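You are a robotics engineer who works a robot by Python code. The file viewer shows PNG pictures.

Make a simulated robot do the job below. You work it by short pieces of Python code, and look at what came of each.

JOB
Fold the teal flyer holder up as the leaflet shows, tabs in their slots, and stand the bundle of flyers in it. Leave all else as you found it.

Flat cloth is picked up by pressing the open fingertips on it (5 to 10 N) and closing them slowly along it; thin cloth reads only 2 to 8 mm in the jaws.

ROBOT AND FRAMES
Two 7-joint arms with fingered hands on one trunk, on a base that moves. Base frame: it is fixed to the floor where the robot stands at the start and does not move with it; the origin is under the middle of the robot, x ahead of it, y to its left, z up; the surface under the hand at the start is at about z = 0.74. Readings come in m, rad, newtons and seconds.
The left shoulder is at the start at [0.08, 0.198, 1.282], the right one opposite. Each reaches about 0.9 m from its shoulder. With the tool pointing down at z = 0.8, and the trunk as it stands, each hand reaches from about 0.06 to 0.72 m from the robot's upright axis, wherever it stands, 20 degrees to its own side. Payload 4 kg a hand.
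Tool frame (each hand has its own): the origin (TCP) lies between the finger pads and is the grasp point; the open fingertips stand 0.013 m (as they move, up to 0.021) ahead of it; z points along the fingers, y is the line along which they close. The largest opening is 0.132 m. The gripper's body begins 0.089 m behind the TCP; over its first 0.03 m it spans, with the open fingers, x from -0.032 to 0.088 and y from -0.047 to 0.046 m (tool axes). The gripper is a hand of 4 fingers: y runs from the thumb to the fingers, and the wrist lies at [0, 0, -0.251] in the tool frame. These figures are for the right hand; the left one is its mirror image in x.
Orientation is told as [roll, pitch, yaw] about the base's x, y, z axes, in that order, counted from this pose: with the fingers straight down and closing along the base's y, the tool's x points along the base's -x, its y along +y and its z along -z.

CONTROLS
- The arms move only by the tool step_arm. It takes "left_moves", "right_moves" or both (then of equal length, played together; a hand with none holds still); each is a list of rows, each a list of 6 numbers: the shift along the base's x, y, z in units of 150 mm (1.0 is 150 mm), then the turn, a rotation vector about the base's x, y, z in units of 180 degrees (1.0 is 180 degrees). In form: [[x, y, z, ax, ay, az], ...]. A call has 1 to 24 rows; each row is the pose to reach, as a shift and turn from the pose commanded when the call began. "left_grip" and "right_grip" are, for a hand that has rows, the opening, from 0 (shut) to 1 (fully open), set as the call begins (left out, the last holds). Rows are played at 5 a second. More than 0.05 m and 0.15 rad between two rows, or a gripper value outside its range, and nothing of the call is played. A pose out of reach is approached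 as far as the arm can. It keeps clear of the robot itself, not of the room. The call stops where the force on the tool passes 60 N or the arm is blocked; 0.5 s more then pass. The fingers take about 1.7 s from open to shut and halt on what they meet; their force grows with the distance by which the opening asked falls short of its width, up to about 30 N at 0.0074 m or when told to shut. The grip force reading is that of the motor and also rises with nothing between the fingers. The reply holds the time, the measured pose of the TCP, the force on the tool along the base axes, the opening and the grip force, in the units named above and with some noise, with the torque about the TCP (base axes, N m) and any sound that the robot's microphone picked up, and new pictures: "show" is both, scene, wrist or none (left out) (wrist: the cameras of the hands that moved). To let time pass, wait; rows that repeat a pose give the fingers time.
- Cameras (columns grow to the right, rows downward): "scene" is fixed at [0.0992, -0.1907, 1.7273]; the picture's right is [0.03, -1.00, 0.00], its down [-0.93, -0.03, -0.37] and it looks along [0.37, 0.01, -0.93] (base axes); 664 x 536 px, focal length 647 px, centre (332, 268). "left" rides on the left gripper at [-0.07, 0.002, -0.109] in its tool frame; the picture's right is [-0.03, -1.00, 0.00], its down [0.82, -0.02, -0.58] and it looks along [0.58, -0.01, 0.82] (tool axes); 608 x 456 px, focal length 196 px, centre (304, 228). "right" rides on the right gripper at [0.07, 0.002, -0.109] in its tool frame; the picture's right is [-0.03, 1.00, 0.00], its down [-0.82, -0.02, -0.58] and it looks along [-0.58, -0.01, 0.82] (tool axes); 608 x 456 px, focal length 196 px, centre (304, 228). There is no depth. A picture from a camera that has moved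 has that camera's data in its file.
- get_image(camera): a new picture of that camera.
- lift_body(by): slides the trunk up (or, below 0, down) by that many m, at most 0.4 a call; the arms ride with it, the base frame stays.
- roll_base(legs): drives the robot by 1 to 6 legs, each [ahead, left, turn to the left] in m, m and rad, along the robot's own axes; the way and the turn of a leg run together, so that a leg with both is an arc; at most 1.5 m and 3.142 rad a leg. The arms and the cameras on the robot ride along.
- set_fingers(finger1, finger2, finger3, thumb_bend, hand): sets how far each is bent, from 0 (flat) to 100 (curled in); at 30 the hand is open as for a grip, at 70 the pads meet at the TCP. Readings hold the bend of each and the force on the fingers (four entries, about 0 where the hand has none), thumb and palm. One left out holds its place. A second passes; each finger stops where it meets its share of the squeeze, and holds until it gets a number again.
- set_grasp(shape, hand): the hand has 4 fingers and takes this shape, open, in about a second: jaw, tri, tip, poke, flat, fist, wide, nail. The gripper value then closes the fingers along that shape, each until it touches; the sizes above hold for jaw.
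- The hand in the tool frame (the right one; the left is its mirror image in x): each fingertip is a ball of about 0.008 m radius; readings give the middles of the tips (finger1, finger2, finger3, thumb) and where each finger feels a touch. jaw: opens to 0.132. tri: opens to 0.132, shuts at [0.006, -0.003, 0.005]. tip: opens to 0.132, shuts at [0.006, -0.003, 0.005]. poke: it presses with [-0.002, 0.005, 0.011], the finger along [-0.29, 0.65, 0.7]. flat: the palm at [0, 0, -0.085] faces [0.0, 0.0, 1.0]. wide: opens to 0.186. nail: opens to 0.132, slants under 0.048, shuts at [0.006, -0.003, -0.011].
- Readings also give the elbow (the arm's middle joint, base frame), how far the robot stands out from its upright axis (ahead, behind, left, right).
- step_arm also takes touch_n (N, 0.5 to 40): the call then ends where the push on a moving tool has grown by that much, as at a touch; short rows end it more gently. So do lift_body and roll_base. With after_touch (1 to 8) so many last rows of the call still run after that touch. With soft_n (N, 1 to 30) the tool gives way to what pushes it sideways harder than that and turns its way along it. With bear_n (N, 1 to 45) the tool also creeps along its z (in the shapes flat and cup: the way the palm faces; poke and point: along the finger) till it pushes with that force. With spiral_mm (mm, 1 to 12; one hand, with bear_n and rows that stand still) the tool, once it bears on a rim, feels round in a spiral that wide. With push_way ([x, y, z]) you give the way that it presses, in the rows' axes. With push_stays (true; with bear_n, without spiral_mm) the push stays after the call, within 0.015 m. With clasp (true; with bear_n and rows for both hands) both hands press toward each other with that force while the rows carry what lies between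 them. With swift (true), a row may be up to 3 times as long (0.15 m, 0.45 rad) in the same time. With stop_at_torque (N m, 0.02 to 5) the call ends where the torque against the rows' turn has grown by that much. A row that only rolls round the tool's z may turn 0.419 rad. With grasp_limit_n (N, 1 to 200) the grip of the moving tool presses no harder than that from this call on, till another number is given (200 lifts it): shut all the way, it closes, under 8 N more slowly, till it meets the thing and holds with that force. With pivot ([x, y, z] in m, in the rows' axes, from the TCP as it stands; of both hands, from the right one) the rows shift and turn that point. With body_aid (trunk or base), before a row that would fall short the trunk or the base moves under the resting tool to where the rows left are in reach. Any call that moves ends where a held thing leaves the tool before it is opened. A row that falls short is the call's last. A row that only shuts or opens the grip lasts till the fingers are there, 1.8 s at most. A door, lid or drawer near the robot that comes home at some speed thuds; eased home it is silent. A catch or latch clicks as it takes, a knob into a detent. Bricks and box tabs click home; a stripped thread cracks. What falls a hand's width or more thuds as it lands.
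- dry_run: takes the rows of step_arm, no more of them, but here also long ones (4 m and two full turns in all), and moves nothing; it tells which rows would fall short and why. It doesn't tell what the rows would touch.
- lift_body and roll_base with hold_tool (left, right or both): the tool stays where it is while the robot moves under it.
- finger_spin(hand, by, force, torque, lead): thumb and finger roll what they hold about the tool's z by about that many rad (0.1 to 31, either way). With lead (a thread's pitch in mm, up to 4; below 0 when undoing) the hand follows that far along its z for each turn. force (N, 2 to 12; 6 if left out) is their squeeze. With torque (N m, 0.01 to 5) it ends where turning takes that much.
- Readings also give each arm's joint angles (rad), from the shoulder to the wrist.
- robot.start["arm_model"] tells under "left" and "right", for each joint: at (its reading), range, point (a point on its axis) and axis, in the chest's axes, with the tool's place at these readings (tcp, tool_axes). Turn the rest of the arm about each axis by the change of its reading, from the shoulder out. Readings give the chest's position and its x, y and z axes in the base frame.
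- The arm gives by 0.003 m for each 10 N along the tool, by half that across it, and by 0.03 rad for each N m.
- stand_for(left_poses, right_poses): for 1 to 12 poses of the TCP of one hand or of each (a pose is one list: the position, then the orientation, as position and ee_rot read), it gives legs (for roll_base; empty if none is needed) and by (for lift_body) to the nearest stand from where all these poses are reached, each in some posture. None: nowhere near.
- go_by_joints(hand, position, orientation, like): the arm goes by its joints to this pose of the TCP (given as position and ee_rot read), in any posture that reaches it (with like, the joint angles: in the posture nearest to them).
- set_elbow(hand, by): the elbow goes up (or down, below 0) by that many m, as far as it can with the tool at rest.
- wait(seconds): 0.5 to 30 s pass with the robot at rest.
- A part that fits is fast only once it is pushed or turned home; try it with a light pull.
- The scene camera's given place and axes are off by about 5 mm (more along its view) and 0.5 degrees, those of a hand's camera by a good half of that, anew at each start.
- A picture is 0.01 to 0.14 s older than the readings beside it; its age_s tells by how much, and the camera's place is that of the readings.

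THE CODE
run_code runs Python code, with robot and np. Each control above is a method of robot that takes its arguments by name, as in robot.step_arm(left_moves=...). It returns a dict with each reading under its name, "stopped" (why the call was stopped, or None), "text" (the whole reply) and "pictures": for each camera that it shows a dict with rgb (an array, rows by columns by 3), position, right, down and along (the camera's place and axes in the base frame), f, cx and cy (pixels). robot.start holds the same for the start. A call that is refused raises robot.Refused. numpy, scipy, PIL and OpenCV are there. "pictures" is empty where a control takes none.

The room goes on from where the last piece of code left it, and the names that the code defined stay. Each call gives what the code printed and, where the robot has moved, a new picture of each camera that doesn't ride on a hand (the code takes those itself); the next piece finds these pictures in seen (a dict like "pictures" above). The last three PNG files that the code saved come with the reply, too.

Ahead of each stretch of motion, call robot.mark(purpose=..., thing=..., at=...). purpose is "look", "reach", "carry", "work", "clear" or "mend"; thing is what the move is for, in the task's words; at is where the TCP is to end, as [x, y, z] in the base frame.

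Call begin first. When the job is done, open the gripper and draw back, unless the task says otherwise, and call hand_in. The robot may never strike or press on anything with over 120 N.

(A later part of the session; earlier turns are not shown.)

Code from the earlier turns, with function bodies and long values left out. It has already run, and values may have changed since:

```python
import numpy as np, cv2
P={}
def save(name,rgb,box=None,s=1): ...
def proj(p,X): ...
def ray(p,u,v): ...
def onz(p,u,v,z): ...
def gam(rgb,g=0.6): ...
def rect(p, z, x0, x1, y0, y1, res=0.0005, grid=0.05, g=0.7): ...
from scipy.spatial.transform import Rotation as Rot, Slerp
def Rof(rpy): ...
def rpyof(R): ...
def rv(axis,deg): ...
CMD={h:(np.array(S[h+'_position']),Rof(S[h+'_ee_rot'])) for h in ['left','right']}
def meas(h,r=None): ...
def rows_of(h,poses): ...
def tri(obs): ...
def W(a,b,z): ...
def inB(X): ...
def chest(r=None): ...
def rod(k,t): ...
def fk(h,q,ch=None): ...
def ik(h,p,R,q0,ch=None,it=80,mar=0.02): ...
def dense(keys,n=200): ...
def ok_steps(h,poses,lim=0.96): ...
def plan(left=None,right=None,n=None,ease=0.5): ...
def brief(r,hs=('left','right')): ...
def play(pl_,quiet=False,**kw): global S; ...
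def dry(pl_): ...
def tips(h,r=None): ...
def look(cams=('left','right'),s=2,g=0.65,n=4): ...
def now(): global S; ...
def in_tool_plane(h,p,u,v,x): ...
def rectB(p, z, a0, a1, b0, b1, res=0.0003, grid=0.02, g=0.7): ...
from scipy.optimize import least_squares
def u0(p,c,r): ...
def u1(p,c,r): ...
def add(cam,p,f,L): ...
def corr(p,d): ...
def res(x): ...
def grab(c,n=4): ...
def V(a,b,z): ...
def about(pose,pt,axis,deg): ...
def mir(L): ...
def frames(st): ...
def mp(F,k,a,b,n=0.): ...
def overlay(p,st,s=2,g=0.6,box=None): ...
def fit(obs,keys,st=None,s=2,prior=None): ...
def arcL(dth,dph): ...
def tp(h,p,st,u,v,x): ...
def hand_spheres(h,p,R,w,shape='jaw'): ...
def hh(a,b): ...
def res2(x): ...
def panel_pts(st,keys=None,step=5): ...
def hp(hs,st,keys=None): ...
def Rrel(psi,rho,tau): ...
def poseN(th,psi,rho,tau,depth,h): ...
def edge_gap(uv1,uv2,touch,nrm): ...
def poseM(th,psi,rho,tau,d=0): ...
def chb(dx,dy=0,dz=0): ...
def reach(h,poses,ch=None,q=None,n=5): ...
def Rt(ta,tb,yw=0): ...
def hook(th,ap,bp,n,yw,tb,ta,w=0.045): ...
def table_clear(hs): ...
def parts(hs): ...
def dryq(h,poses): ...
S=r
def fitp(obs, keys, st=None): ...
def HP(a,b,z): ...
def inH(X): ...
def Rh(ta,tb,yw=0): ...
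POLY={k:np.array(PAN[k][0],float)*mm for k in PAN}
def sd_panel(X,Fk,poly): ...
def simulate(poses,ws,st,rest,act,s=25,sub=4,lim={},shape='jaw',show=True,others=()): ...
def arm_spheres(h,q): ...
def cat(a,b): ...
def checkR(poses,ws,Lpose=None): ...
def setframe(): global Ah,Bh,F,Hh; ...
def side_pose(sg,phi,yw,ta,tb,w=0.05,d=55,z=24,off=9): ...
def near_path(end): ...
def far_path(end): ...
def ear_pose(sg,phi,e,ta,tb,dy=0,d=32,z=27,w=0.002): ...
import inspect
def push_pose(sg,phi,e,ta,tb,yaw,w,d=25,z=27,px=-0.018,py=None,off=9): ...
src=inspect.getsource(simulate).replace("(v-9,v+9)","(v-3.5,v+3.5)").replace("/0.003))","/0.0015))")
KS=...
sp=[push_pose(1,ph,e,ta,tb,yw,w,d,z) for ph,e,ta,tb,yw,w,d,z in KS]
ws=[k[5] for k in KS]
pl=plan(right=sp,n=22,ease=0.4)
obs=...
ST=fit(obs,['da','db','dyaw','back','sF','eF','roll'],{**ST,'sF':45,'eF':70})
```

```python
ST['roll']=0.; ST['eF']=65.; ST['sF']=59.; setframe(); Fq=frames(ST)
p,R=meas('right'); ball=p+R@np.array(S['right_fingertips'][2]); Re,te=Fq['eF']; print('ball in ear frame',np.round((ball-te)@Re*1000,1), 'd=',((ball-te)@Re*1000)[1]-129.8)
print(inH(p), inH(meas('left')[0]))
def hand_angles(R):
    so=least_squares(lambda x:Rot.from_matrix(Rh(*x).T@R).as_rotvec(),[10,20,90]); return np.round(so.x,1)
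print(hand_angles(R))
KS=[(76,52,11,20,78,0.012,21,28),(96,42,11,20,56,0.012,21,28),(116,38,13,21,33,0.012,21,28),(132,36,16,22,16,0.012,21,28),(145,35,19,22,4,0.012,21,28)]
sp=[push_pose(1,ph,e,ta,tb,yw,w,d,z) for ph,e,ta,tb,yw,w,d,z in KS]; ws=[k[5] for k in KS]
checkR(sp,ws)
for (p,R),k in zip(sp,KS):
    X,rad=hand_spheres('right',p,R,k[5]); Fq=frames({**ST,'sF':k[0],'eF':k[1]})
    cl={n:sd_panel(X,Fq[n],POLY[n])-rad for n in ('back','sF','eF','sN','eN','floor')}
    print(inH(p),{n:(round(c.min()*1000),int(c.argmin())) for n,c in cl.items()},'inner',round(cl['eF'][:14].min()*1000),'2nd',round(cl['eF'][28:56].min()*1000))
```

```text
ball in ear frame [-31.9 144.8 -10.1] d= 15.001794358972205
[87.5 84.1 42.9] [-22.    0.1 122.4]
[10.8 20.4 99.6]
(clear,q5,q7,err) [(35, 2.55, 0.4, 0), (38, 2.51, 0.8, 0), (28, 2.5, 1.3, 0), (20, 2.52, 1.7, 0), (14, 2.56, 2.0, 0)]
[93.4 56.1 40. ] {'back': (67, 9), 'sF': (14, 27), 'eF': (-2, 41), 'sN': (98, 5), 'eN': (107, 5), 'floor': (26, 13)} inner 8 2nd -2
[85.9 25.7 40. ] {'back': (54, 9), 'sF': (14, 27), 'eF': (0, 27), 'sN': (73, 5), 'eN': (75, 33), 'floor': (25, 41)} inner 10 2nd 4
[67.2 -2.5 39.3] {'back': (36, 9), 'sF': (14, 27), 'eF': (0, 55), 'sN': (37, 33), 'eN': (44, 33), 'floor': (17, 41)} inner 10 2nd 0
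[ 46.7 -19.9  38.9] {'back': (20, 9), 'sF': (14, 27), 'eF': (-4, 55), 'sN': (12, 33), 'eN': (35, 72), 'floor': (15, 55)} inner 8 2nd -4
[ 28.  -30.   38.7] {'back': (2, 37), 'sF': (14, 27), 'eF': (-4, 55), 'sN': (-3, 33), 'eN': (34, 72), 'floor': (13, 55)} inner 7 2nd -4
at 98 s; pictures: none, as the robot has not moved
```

```python
KS=[(75,50,11,20,84,0.012,15,31),(95,38,11,20,66,0.012,15,30),(116,32,13,21,49,0.012,15,30),(134,30,16,22,33,0.012,15,30),(148,28,19,22,22,0.012,15,30)]
sp=[push_pose(1,ph,e,ta,tb,yw,w,d,z) for ph,e,ta,tb,yw,w,d,z in KS]; ws=[k[5] for k in KS]
checkR(sp,ws)
for (p,R),k in zip(sp,KS):
    X,rad=hand_spheres('right',p,R,k[5]); Fq=frames({**ST,'sF':k[0],'eF':k[1]})
    cl={n:sd_panel(X,Fq[n],POLY[n])-rad for n in ('back','sF','eF','sN','eN','floor')}
    print(inH(p),{n:(round(c.min()*1000),int(c.argmin())) for n,c in cl.items()},'inner',round(cl['eF'][:14].min()*1000),'2nd',round(cl['eF'][28:42].min()*1000),round(cl['eF'][42:56].min()*1000))
robot.mark(purpose='work',thing='far side of the teal flyer holder',at=list(map(float,sp[-1][0])))
pl=plan(right=sp,n=14,ease=0.5); print(len(pl['right']))
r=play(pl)
look(['left','right'])
save('ov.png',overlay(P['left'],{**ST,'sF':148,'eF':28},s=3,box=(250,20,500,290)))
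```

```text
(clear,q5,q7,err) [(31, 2.55, 0.3, 0), (34, 2.52, 0.6, 0), (31, 2.52, 1.0, 0), (27, 2.53, 1.4, 0), (24, 2.57, 1.7, 0)]
[89.8 63.4 42.2] {'back': (66, 13), 'sF': (8, 27), 'eF': (-8, 41), 'sN': (102, 5), 'eN': (112, 5), 'floor': (27, 13)} inner 7 2nd -8 16
[85.8 34.2 41.2] {'back': (57, 9), 'sF': (8, 27), 'eF': (-1, 41), 'sN': (78, 5), 'eN': (86, 33), 'floor': (28, 41)} inner 9 2nd -1 10
[71.4  4.8 39.7] {'back': (40, 9), 'sF': (8, 27), 'eF': (0, 27), 'sN': (47, 33), 'eN': (50, 33), 'floor': (17, 41)} inner 9 2nd 3 7
[ 50.6 -16.2  38.1] {'back': (21, 9), 'sF': (8, 27), 'eF': (0, 27), 'sN': (16, 33), 'eN': (29, 33), 'floor': (15, 55)} inner 9 2nd 4 4
[ 31.5 -28.   37.2] {'back': (5, 9), 'sF': (8, 27), 'eF': (0, 27), 'sN': (-3, 33), 'eN': (29, 72), 'floor': (12, 55)} inner 7 2nd 4 3
14
t 101.3 stopped None
left abz [  -2.2 -177.4  123.5] err [-0.2 -0.4  3.7] dR 0.008 F [-2.8 -1.2  7.5] w 0.0018 ff [18.8, 21.0, 18.5, 0.1, 20.4, 0.1] q [ 0.01 -0.35  1.26  0.98  2.35  2.46 -2.62]
right abz [  48.1 -209.    37.6] err [-1.3 -0.8  0.4] dR 0.007 F [1.  0.2 0.9] w 0.012 ff [0.4, 0.0, 1.2, 0.0, 0.1, 0.0] q [-0.77 -0.13  0.36  1.59  2.56  1.59  1.68]
  > left_still pressing with: 9
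  > left_touch: [[-0.0185, 0.0029, -0.0077], [0.019, 0.0029, -0.0079], [0.0193, 0.0002, -0.0086], [-0.0162, 0.0002, -0.0081]]
  > right_touch: [[0.0215, 0.0519, -0.0388], -, [-0.0223, -0.0111, 0.0132], -]
  > right joints allow a turn about the tool's z of: [1.222, -4.712]
at 101 s; pictures: scene, left.png, right.png, ov.png
```

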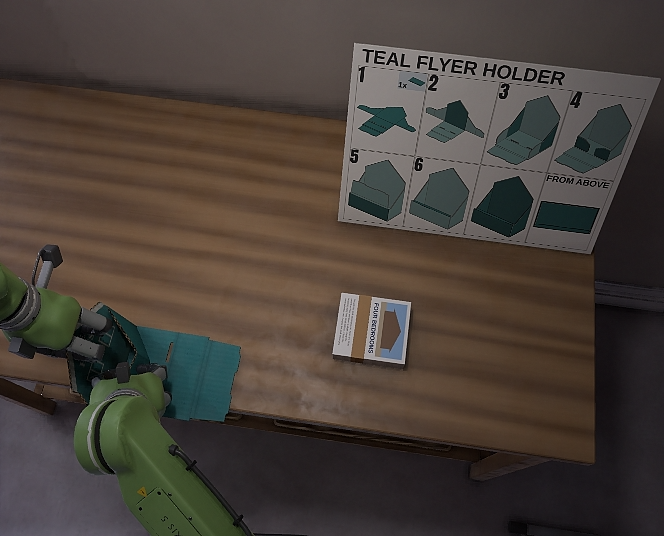

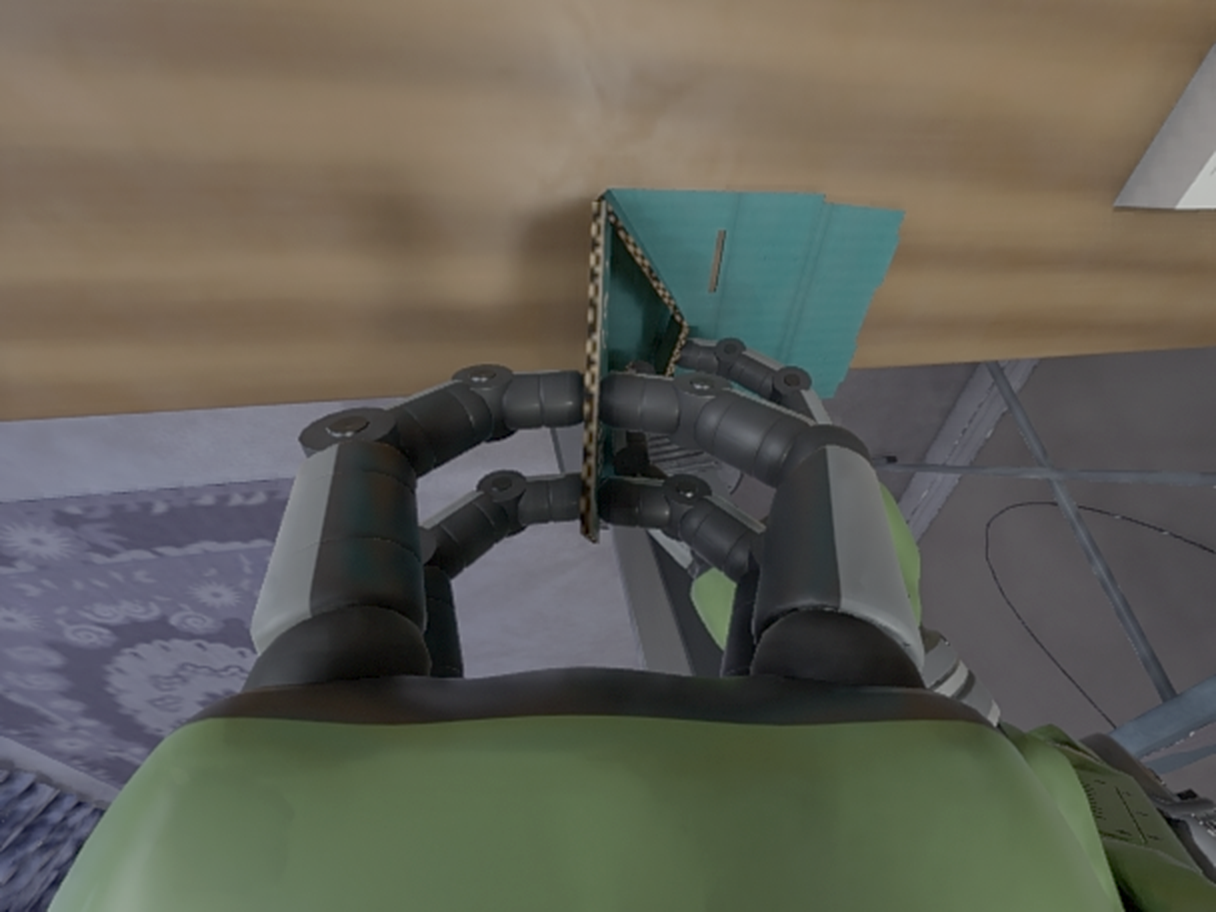

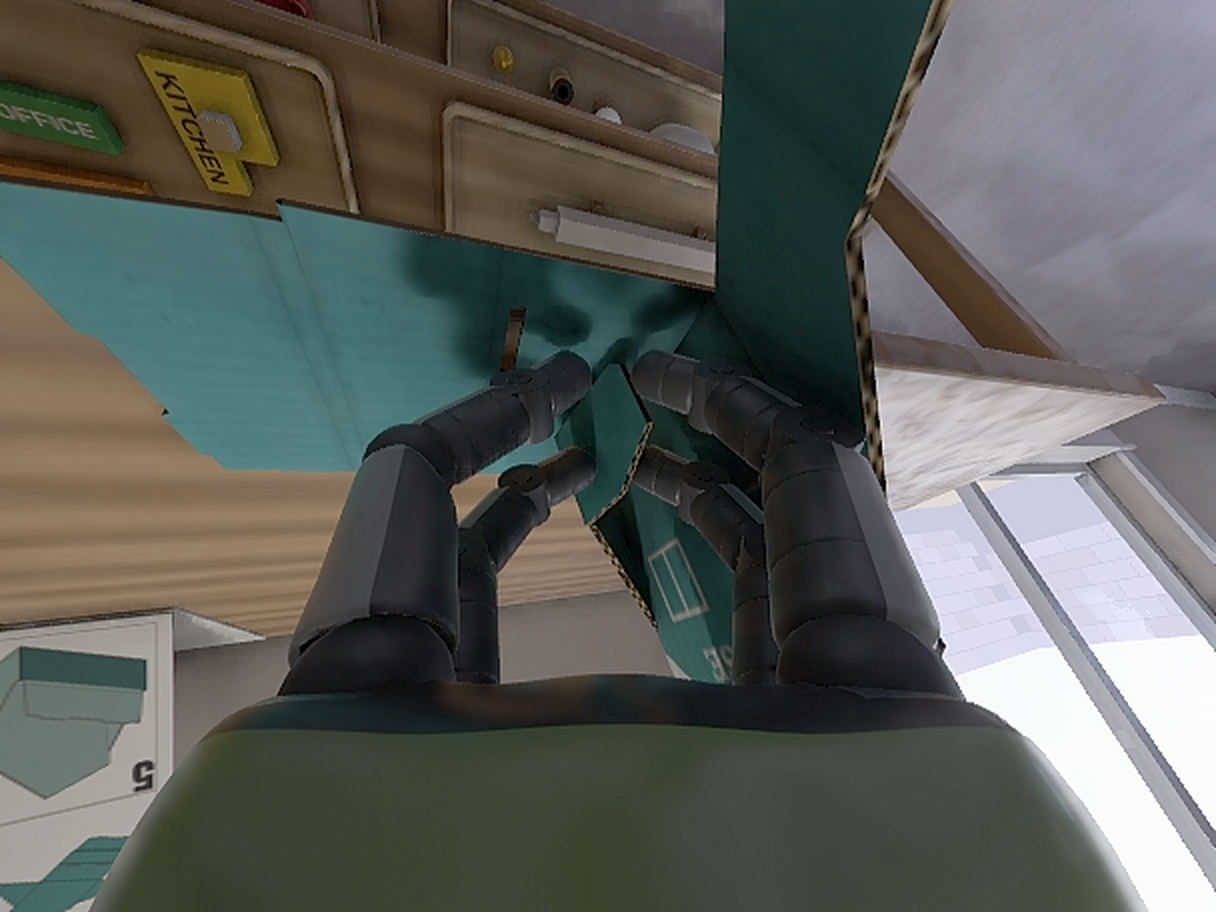

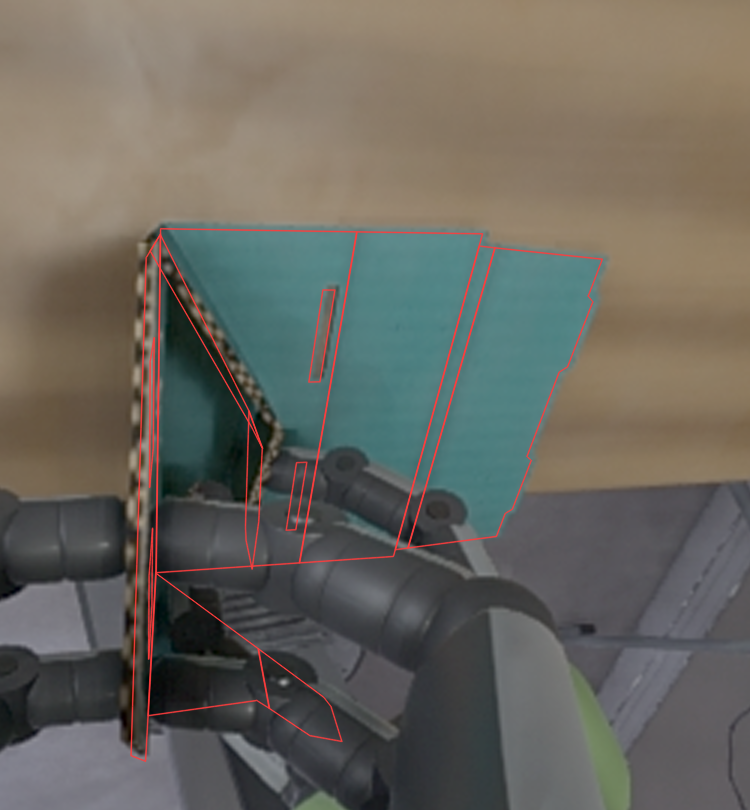

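```python
obs=[('left','sF',-46,129.8,686,325),('left','floor',62.3,48,722,231),('left','floor',62.3,16,713,292),('left','inner',170,58.3,904,211),('left','back',-114,64.2,598,198),('left','front',117.3,65.7,826,195),
('right','sF',-46,129.8,591,526),('right','floor',0,-65.7,716,291),('right','front',117.3,-65.7,278,200),('right','eF',-32.5,182.5,649,421),('right','eF',-8,182.5,622,364)]
ST=fit(obs,['da','db','dyaw','back','sF','eF'],{**ST,'sF':141,'eF':50}); setframe(); STmaxF=dict(ST)
KS=[(125,42,15,22,36,0.02,15,30),(104,36,13,21,56,0.03,15,30),(82,28,12,20,74,0.04,15,31),(64,22,12,20,84,0.04,15,33)]
sp=[push_pose(1,ph,e,ta,tb,yw,w,d,z) for ph,e,ta,tb,yw,w,d,z in KS]; ws=[k[5] for k in KS]
checkR(sp,ws)
robot.mark(purpose='clear',thing='far side of the teal flyer holder',at=list(map(float,sp[-1][0])))
pl=plan(right=sp,n=10,ease=0.6); print(len(pl['right']))
r=play({'right':pl['right'][:3]},quiet=True) if False else None
r=play(pl,right_grip=0.036/0.132)
look(['left','right'])
```

```text
{'da': 20.4, 'db': -178.1, 'dyaw': -2.1, 'back': 78.6, 'sF': 144.4, 'eF': 45.2} res [-0.5  3.6  0.6  0.4 -0.2  0.9  0.4  1.1  0.6  3.5 -0.2  0.2  0.3  0.6 -1.1  0.6  0.4  2.5  0.4  1.6 -0.4  0.8]
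(clear,q5,q7,err) [(27, 2.51, 1.3, 0), (29, 2.52, 0.9, 0), (30, 2.55, 0.5, 0), (23, 2.58, 0.3, 0)]
11
t 103.8 stopped None
left abz [  -2.4 -177.2  123.3] err [-0.3 -0.2  3.5] dR 0.008 F [-2.2 -0.1  9.9] w 0.0018 ff [19.3, 21.1, 18.5, 0.1, 21.6, 0.0] q [ 0.01 -0.35  1.26  0.99  2.35  2.46 -2.62]
right abz [ 101.1 -108.9   37.5] err [-0.8 -1.1 -1.7] dR 0.007 F [ 0.9 -0.6  0.3] w 0.0358 ff [0.0, 0.0, 0.0, 0.0, 0.0, 0.0] q [-0.54  0.04  0.43  1.32  2.57  1.68  0.31]
  > left_still pressing with: 9
  > left_touch: [[-0.0189, 0.003, -0.0081], [0.0189, 0.0037, -0.0082], [0.0184, -0.0004, -0.0096], [-0.0162, 0.0002, -0.0065]]
  > right joints allow a turn about the tool's z of: [2.618, -3.316]
at 104 s; pictures: scene, left.png, right.png
```

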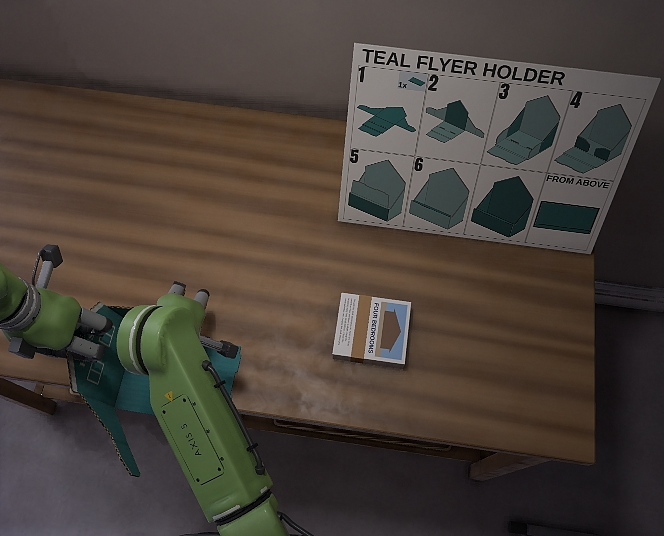

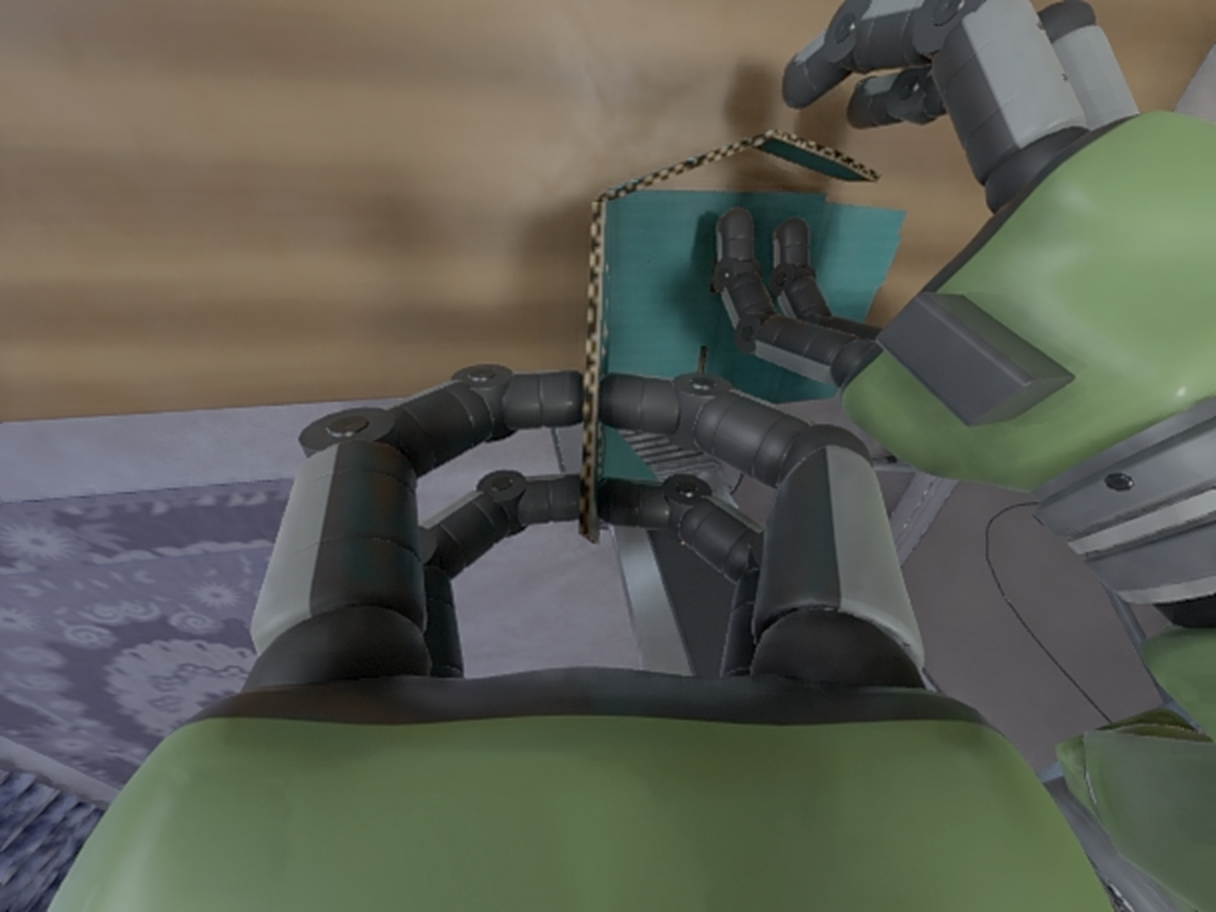

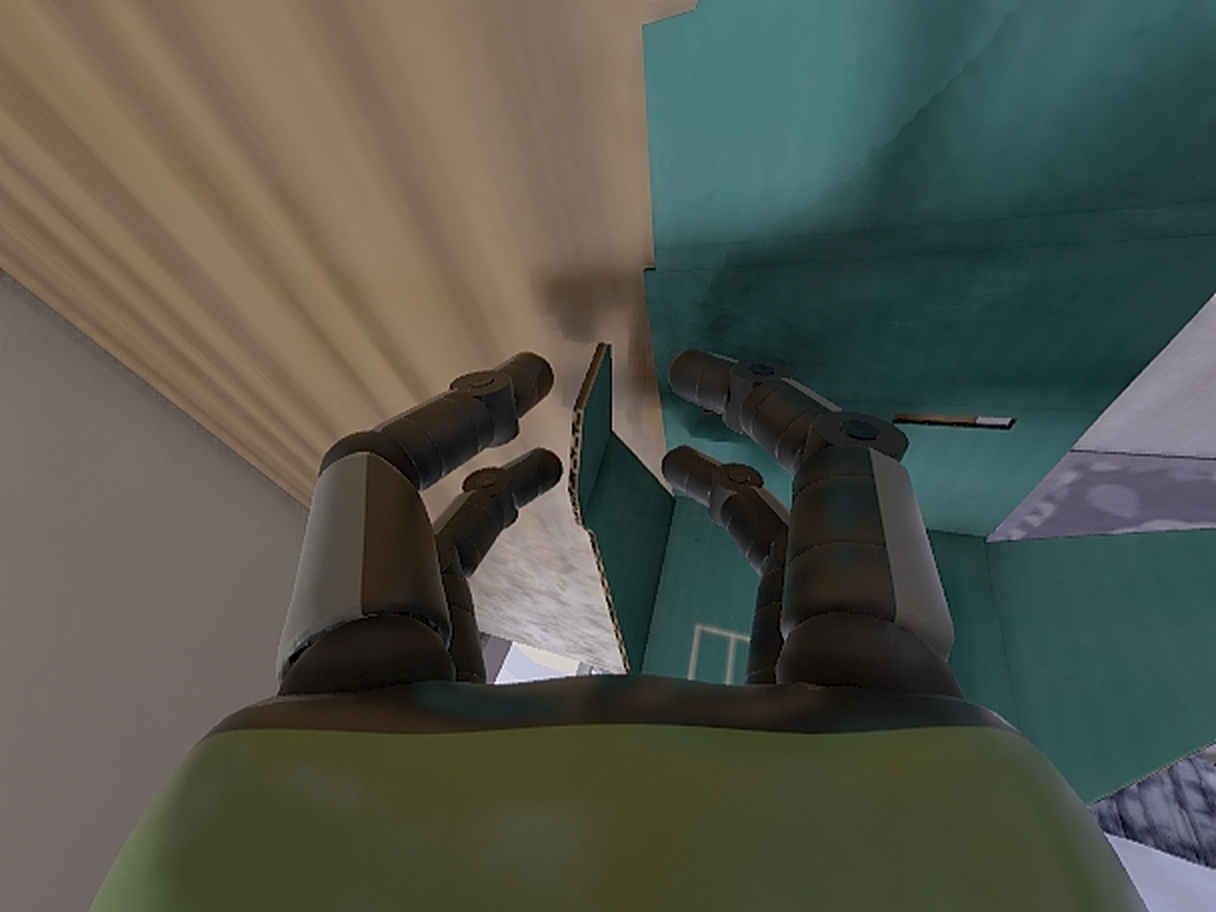

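```python
P['scene']=grab('scene',4)
obs=[('left','sF',-46,129.8,770,132),('left','sF',-3.5,129.8,754,146),('left','eF',-32.5,182.5,878,178),('left','floor',62.3,-16,703,347),('left','inner',170,58.3,906,212),('left','back',-114,64.2,598,198),('left','front',117.3,65.7,826,194),
('right','sF',-46,129.8,581,526),('right','sF',-3.5,129.8,611,432),('right','floor',0,-65.7,988,539),('right','floor',0,65.7,675,495),('right','front',117.3,65.7,645,269),('right','eF',-32.5,182.5,600,345),('right','inner',170,58.3,643,25),('right','floor',62.3,-48,1014,423),
('scene','eN',-8,-182.5,278,951)]
ST=fit(obs,['da','db','dyaw','back','sF','eF','sN'],{**ST,'sF':72,'eF':30,'sN':42}); setframe()
save('ovl.png',overlay(P['left'],ST,s=3,box=(250,20,500,290))); save('ovr.png',overlay(P['right'],ST)); save('ovs.png',overlay(P['scene'],ST,s=4,box=(50,280,260,490)))
```

```text
{'da': 20.9, 'db': -177.5, 'dyaw': -2.2, 'back': 78.2, 'sF': 72.3, 'eF': 36.5, 'sN': 38.9} res [ 5.1  2.  -1.6 -0.7  0.1  8.4  0.9 -0.4  0.1  0.6  0.6  2.3  0.6  0.5 -0.2 -0.3 -0.4 -1.  -1.  -2.4 -0.8 -0.6 -0.2  1.2 -2.5 36.1  1.4  0.9 -1.8 -1.2  0.4
  0.8]
at 104 s; pictures: ovl.png, ovr.png, ovs.png
```

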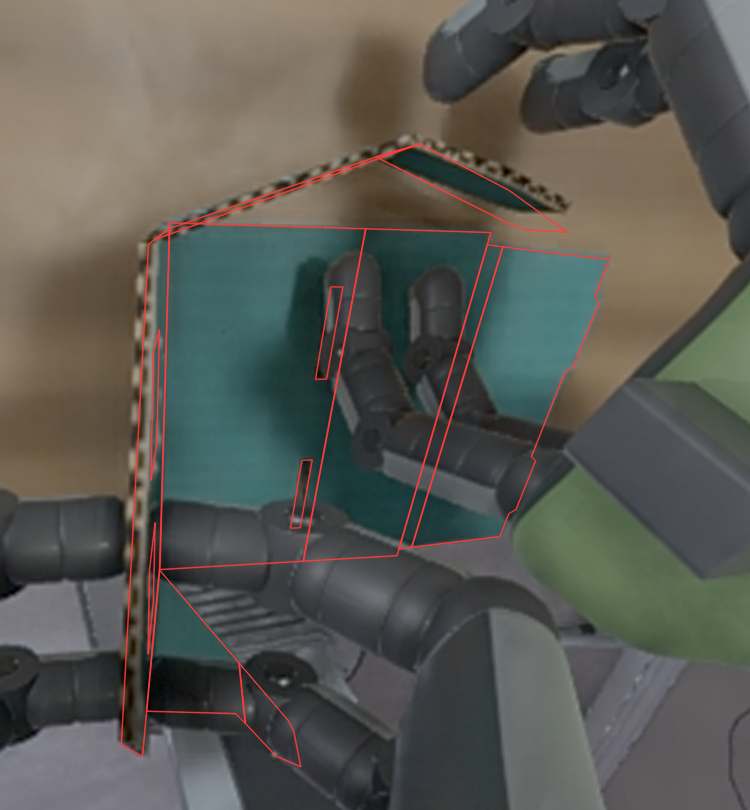

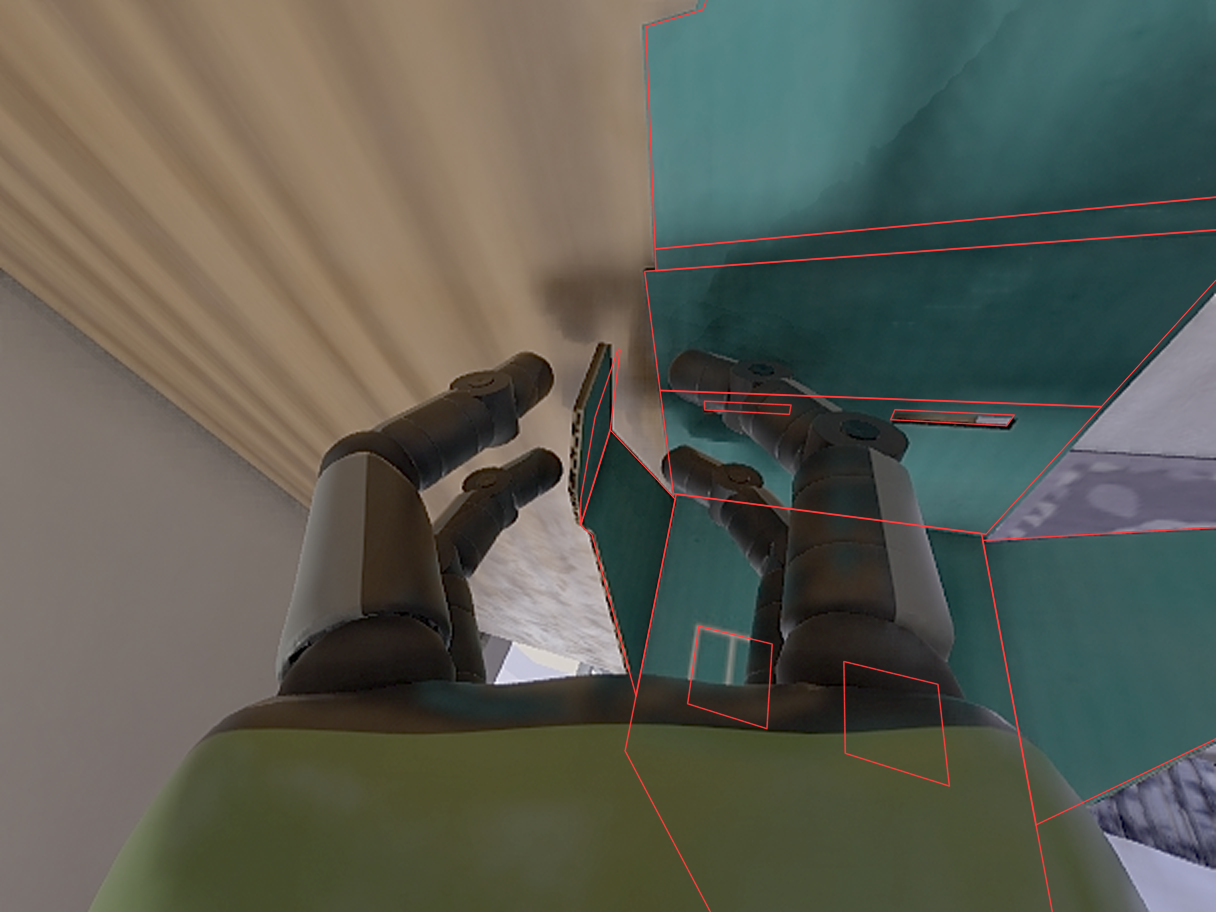

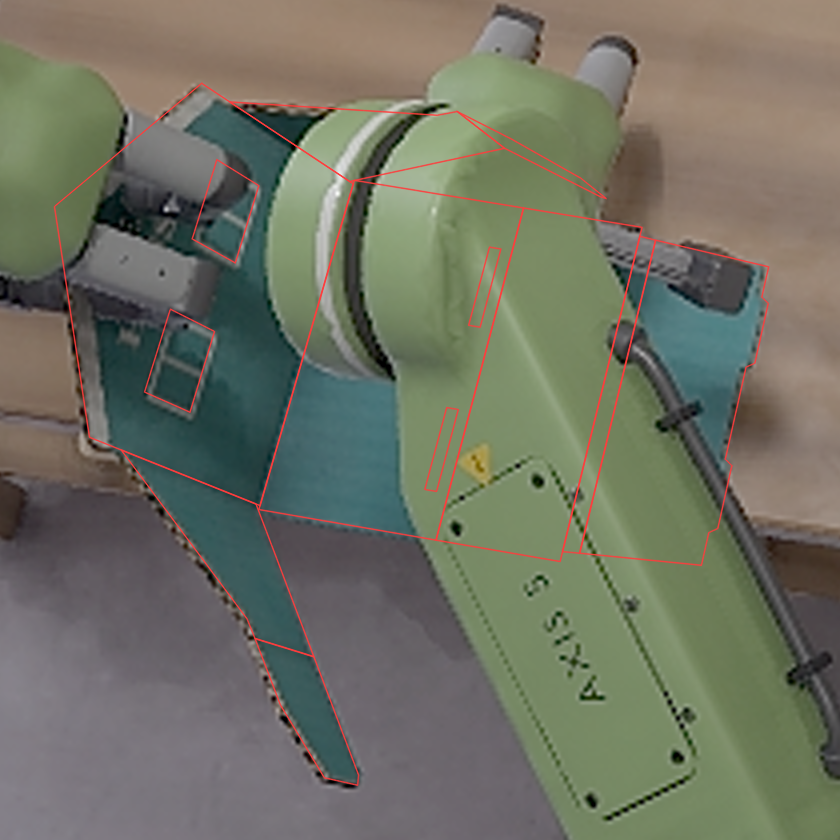

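```python
ST['eF']=31.; ST['sF']=71.5
def touch_pose(st,k,pa,pb,R,w,tip,panels=None,side=-1):
    Fq=frames(st); Rk,tk=Fq[k]; nrm=side*Rk[:,2]
    p=mp(Fq,k,pa,pb,side*9.)-R@np.array([tip[0]*0.018,tip[1]*(w/2+0.008),0.005])+nrm*0.06
    for it in range(200):
        X,rad=hand_spheres('right',p,R,w); c=min((sd_panel(X[:56],Fq[n],POLY[n])-rad[:56]).min() for n in (panels or [k]))
        if c<1e-4: break
        p=p-nrm*c*0.8
    return (p,R)
def report(poses,sts,ws,names):
    for (p,R),st,w in zip(poses,sts,ws):
        X,rad=hand_spheres('right',p,R,w); Fq=frames(st); o={}
        for n in names:
            c=sd_panel(X,Fq[n],POLY[n])-rad; i=int(c.argmin())
            if c[i]<0.02:
                L=(X[i]-Fq[n][1])@Fq[n][0]*1000; o[n]=(round(c[i]*1000),i)+((round(L[0]),round(L[1])) if c[i]<0.002 else ())
        print(inH(p),o,'low',round(float(((X[:,2]-rad).min()-0.7418)*1000)))
w=0.008
KA=[(66,8,6,100,52,26),(90,10,8,100,52,24),(112,14,10,100,52,25),(134,19,12,98,53,27),(154,23,14,96,55,29),(169,25,15,94,57,30)]
stA=[{**ST,'sF':k[0],'eF':min(31,max(0,(180-k[0])*2.1))} for k in KA]
pA=[touch_pose(st,'sF',-z,64.2+d,Rh(ta,tb,yw),w,(-1,1)) for st,(ph,ta,tb,yw,d,z) in zip(stA,KA)]
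report(pA,stA,[w]*9,['sF','eF','back','sN','floor']); checkR(pA,[w]*9)
```

```text
[ 42.3 134.8  37.1] {'sF': (0, 7, -56, 120), 'eF': (0, 34, -52, 152)} low 19
[ 62.6 113.4  39.2] {'sF': (0, 7, -53, 131), 'eF': (0, 7, -53, 126)} low 20
[68.4 82.  40.6] {'sF': (0, 8, -45, 137), 'eF': (0, 8, -45, 131)} low 20
[60.3 51.6 39.5] {'sF': (0, 10, -36, 132), 'eF': (0, 9, -39, 132), 'floor': (18, 41)} low 17
[45.1 31.4 37.1] {'sF': (0, 11, -35, 130), 'eF': (0, 11, -35, 125), 'floor': (13, 41)} low 13
[32.3 21.5 34.5] {'sF': (0, 13, -30, 121), 'eF': (1, 12, -33, 123), 'back': (11, 13), 'floor': (10, 41)} low 10
(clear,q5,q7,err) [(46, 2.68, -0.1, 0), (45, 2.65, -0.1, 0), (29, 2.69, -0.1, 0), (25, 2.76, 0.0, 0), (20, 2.82, 0.1, 0), (11, 2.84, 0.2, 0)]
at 104 s; pictures: none, as the robot has not moved
```

```python
w=0.006
KA=[(66,10,12,165,48,28),(90,11,14,158,46,26),(112,14,17,144,46,26),(134,19,20,126,48,27),(154,24,22,108,50,29),(169,27,23,96,50,30)]
stA=[{**ST,'sF':k[0],'eF':min(31,max(0,(180-k[0])*2.1))} for k in KA]
pA=[touch_pose(st,'sF',-z,64.2+d,Rh(ta,tb,yw),w,(-1,1)) for st,(ph,ta,tb,yw,d,z) in zip(stA,KA)]
report(pA,stA,[w]*9,['sF','eF','back','sN','floor']); checkR(pA,[w]*9)
```

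```text
[ 19.6 133.1  44.5] {'sF': (0, 7, -52, 135), 'eF': (0, 7, -52, 130)} low 25
[ 38.2 107.   46.1] {'sF': (0, 8, -42, 135), 'eF': (0, 8, -42, 129)} low 26
[47.2 82.  46.6] {'sF': (0, 9, -35, 132), 'eF': (0, 9, -35, 126)} low 27
[48.5 56.8 44.3] {'sF': (0, 10, -32, 130), 'eF': (0, 10, -32, 124)} low 24
[41.3 36.7 39.7] {'sF': (0, 10, -34, 132), 'eF': (0, 10, -34, 126), 'floor': (16, 41)} low 16
[31.3 26.7 35. ] {'sF': (0, 13, -30, 114), 'eF': (2, 10, -36, 126), 'back': (9, 13), 'floor': (9, 41)} low 9
(clear,q5,q7,err) [(16, 2.67, -1.1, 0), (8, 2.63, -1.0, 0), (14, 2.64, -0.7, 0), (15, 2.7, -0.3, 0), (17, 2.77, 0.1, 0), (15, 2.81, 0.4, 0)]
at 104 s; pictures: none, as the robot has not moved
```

```python
w=0.004
KA=[(66,10,12,112,36,26),(90,11,14,110,36,24),(112,14,16,106,37,25),(134,18,19,100,39,27),(154,22,22,92,44,29),(170,24,24,84,50,30)]
stA=[{**ST,'sF':k[0],'eF':min(31,max(0,(180-k[0])*2.1))} for k in KA]
pA=[touch_pose(st,'sF',-z,64.2+d,Rh(ta,tb,yw),w,(-1,1),panels=['sF','eF']) for st,(ph,ta,tb,yw,d,z) in zip(stA,KA)]
report(pA,stA,[w]*9,['sF','eF','back','sN','floor']); checkR(pA,[w]*9)
# which part is nearest to the left hand
ql,_=ik('left',*meas('left'),S['left_joint angles']); Ls=cat(hand_spheres('left',*meas('left'),0.002,'nail'),arm_spheres('left',ql))
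for p,R in pA:
    X,rad=hand_spheres('right',p,R,w); D=np.linalg.norm(X[:,None]-Ls[0][None],axis=-1)-rad[:,None]-Ls[1][None]; i,j=np.unravel_index(D.argmin(),D.shape); print(round(D.min()*1000),i,j,inH(X[i]),inH(Ls[0][j]))
```

```text
[ 19.4 143.1  34.4] {'sF': (0, 5, -64, 110), 'eF': (6, 33)} low 16
[ 45.2 121.6  37.6] {'sF': (0, 6, -54, 122), 'eF': (3, 6)} low 18
[56.8 93.5 39.9] {'sF': (0, 6, -54, 134), 'eF': (0, 6, -54, 128)} low 19
[54.8 63.5 39.7] {'sF': (0, 8, -43, 130), 'eF': (0, 8, -43, 124), 'floor': (17, 41)} low 17
[45.5 39.1 37.3] {'sF': (0, 9, -39, 131), 'eF': (0, 9, -39, 125), 'floor': (13, 41)} low 13
[32.4 22.  33.5] {'sF': (0, 10, -38, 131), 'eF': (0, 10, -38, 127), 'back': (9, 13), 'floor': (8, 41)} low 8
(clear,q5,q7,err) [(30, 2.69, -0.2, 0), (25, 2.65, -0.2, 0), (14, 2.67, -0.1, 0), (15, 2.7, 0.1, 0), (14, 2.73, 0.3, 0), (9, 2.72, 0.6, 0)]
30 71 62 [ 62.1  91.  276.2] [-16.4  13.8 251.1]
25 74 19 [ 30.8  70.4 184.9] [  9.9  17.3 181.3]
14 74 19 [ 48.9  40.2 187. ] [  9.9  17.3 181.3]
15 74 19 [ 55.7   7.3 185.9] [  9.9  17.3 181.3]
14 74 47 [ 55.7 -18.6 182.5] [ 10.1 -18.7 181.2]
9 74 47 [ 48.  -34.7 178.6] [ 10.1 -18.7 181.2]
at 104 s; pictures: none, as the robot has not moved
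```

```python
w=0.004
KA=[(66,12,12,106,40,27),(90,13,14,106,38,26),(112,17,17,104,38,27),(134,21,21,98,40,29),(154,25,24,90,45,32),(171,28,26,82,50,35)]
stA=[{**ST,'sF':k[0],'eF':min(31,max(0,(180-k[0])*2.1))} for k in KA]
pA=[touch_pose(st,'sF',-z,64.2+d,Rh(ta,tb,yw),w,(-1,1),panels=['sF','eF']) for st,(ph,ta,tb,yw,d,z) in zip(stA,KA)]
report(pA,stA,[w]*9,['sF','eF','back','sN','floor']); checkR(pA,[w]*9)
up=[(HP(84,74,72),Rh(12,18,88)),(HP(78,98,84),Rh(12,15,95)),(HP(58,132,66),Rh(12,13,102)),(HP(44,134,40),Rh(12,12,106))]
plU=plan(right=up,n=8); print(len(plU['right']))
wsU=[max(0.004,0.036-0.008*i) for i in range(20)]
report(plU['right'],[ST]*20,wsU,['sF','eF']); checkR(plU['right'],wsU)
```

```text
[ 24.9 142.4  35.1] {'sF': (0, 5, -65, 112), 'eF': (2, 33)} low 15
[ 48.  119.5  39. ] {'sF': (0, 6, -56, 123), 'eF': (3, 6)} low 19
[58.1 92.6 41.1] {'sF': (0, 7, -49, 130), 'eF': (0, 7, -49, 124)} low 19
[56.2 62.4 41. ] {'sF': (0, 8, -43, 132), 'eF': (0, 8, -43, 125), 'floor': (17, 41)} low 17
[46.  37.5 39.2] {'sF': (0, 9, -41, 132), 'eF': (0, 9, -41, 126), 'floor': (14, 41)} low 14
[30.5 20.8 36.5] {'sF': (0, 10, -42, 131), 'eF': (0, 10, -42, 128), 'back': (8, 13), 'floor': (10, 41)} low 10
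(clear,q5,q7,err) [(39, 2.72, -0.1, 0), (29, 2.69, -0.1, 0), (20, 2.72, -0.1, 0), (24, 2.75, 0.2, 0), (21, 2.77, 0.4, 0), (18, 2.77, 0.7, 0)]
8
[81.4 73.3 54.8] {'sF': (13, 27), 'eF': (10, 27)} low 28
[84.  73.9 70.6] {'sF': (18, 27), 'eF': (12, 41)} low 46
[82.6 80.4 79.4] {'sF': (19, 13), 'eF': (4, 41)} low 56
[78.4 96.5 84. ] {'sF': (13, 13), 'eF': (7, 41)} low 62
[ 69.7 116.9  78.5] {'sF': (15, 11), 'eF': (15, 37)} low 58
[ 58.4 131.8  66.6] {'sF': (12, 9), 'eF': (12, 9)} low 47
[ 50.2 134.   52.8] {'sF': (7, 8), 'eF': (7, 8)} low 33
[ 44. 134.  40.] {'sF': (0, 7, -53, 123), 'eF': (3, 7)} low 20
(clear,q5,q7,err) [(30, 2.56, 0.2, 0), (38, 2.54, 0.1, 0), (41, 2.54, 0.1, 0), (46, 2.56, -0.0, 0), (50, 2.6, -0.1, 0), (51, 2.64, -0.1, 0), (48, 2.67, -0.1, 0), (45, 2.7, -0.1, 0)]
at 104 s; pictures: none, as the robot has not moved
```

```python
up=[(HP(85,73,76),Rh(12,18,88)),(HP(79,98,89),Rh(12,15,95)),(HP(58,134,70),Rh(12,13,102)),(HP(44,137,41),Rh(12,12,106))]
robot.mark(purpose='reach',thing='far side of the teal flyer holder',at=list(map(float,up[-1][0])))
plU=plan(right=up,n=9,ease=0.4)
r=play(plU,right_grip=0.004/0.132)
if not r['stopped']:
    robot.mark(purpose='work',thing='far side of the teal flyer holder',at=list(map(float,pA[-1][0])))
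    r=play(plan(right=pA[1:],n=13,ease=0.5))
look(['left','right'])
save('ov.png',overlay(P['left'],stA[-1],s=3,box=(250,20,500,290)))
```

```text
t 106.0 stopped None
left abz [  -2.5 -177.2  123.2] err [-0.4 -0.2  3.4] dR 0.008 F [-2.6  0.1  8.3] w 0.0018 ff [19.3, 21.0, 18.4, 0.0, 21.6, 0.0] q [ 0.01 -0.35  1.26  0.99  2.35  2.46 -2.62]
right abz [ 69.3 -44.3  38.7] err [-0.9 -2.  -2.3] dR 0.006 F [0.3 0.5 0. ] w 0.0032 ff [0.1, 0.1, 0.1, 0.1, 0.1, 0.1] q [-0.47  0.42  0.32  0.92  2.69  1.65 -0.14]
  > left_still pressing with: 9
  > left_touch: [[-0.0187, 0.0028, -0.0076], [0.0195, 0.0034, -0.0084], [0.019, 0.0002, -0.009], [-0.0162, 0.0002, -0.0074]]
  > right joints allow a turn about the tool's z of: [3.142, -2.793]
t 109.0 stopped None
left abz [  -1.8 -176.9  123. ] err [0.3 0.  3.2] dR 0.006 F [-3.  -1.6  9.2] w 0.002 ff [20.5, 20.4, 19.2, 0.0, 20.8, 0.1] q [ 0.01 -0.35  1.26  0.98  2.35  2.46 -2.62]
right abz [  52.7 -160.2   36.8] err [ 0.5 -2.3  0.3] dR 0.006 F [ 1.6 -0.   0.6] w 0.0036 ff [0.0, 1.4, 0.1, 0.0, 0.0, 0.0] q [-0.65 -0.14  0.37  1.52  2.76  1.29  0.69]
  > left_still pressing with: 9
  > left_touch: [[-0.0188, 0.0027, -0.0075], [0.0174, 0.0026, -0.0077], [0.02, -0.0002, -0.0093], [-0.0231, 0.0001, -0.0071]]
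  > right_touch: [-, [-0.0249, 0.0294, -0.004], -, -]
  > right joints allow a turn about the tool's z of: [2.269, -3.665]
at 109 s; pictures: scene, left.png, right.png, ov.png
```

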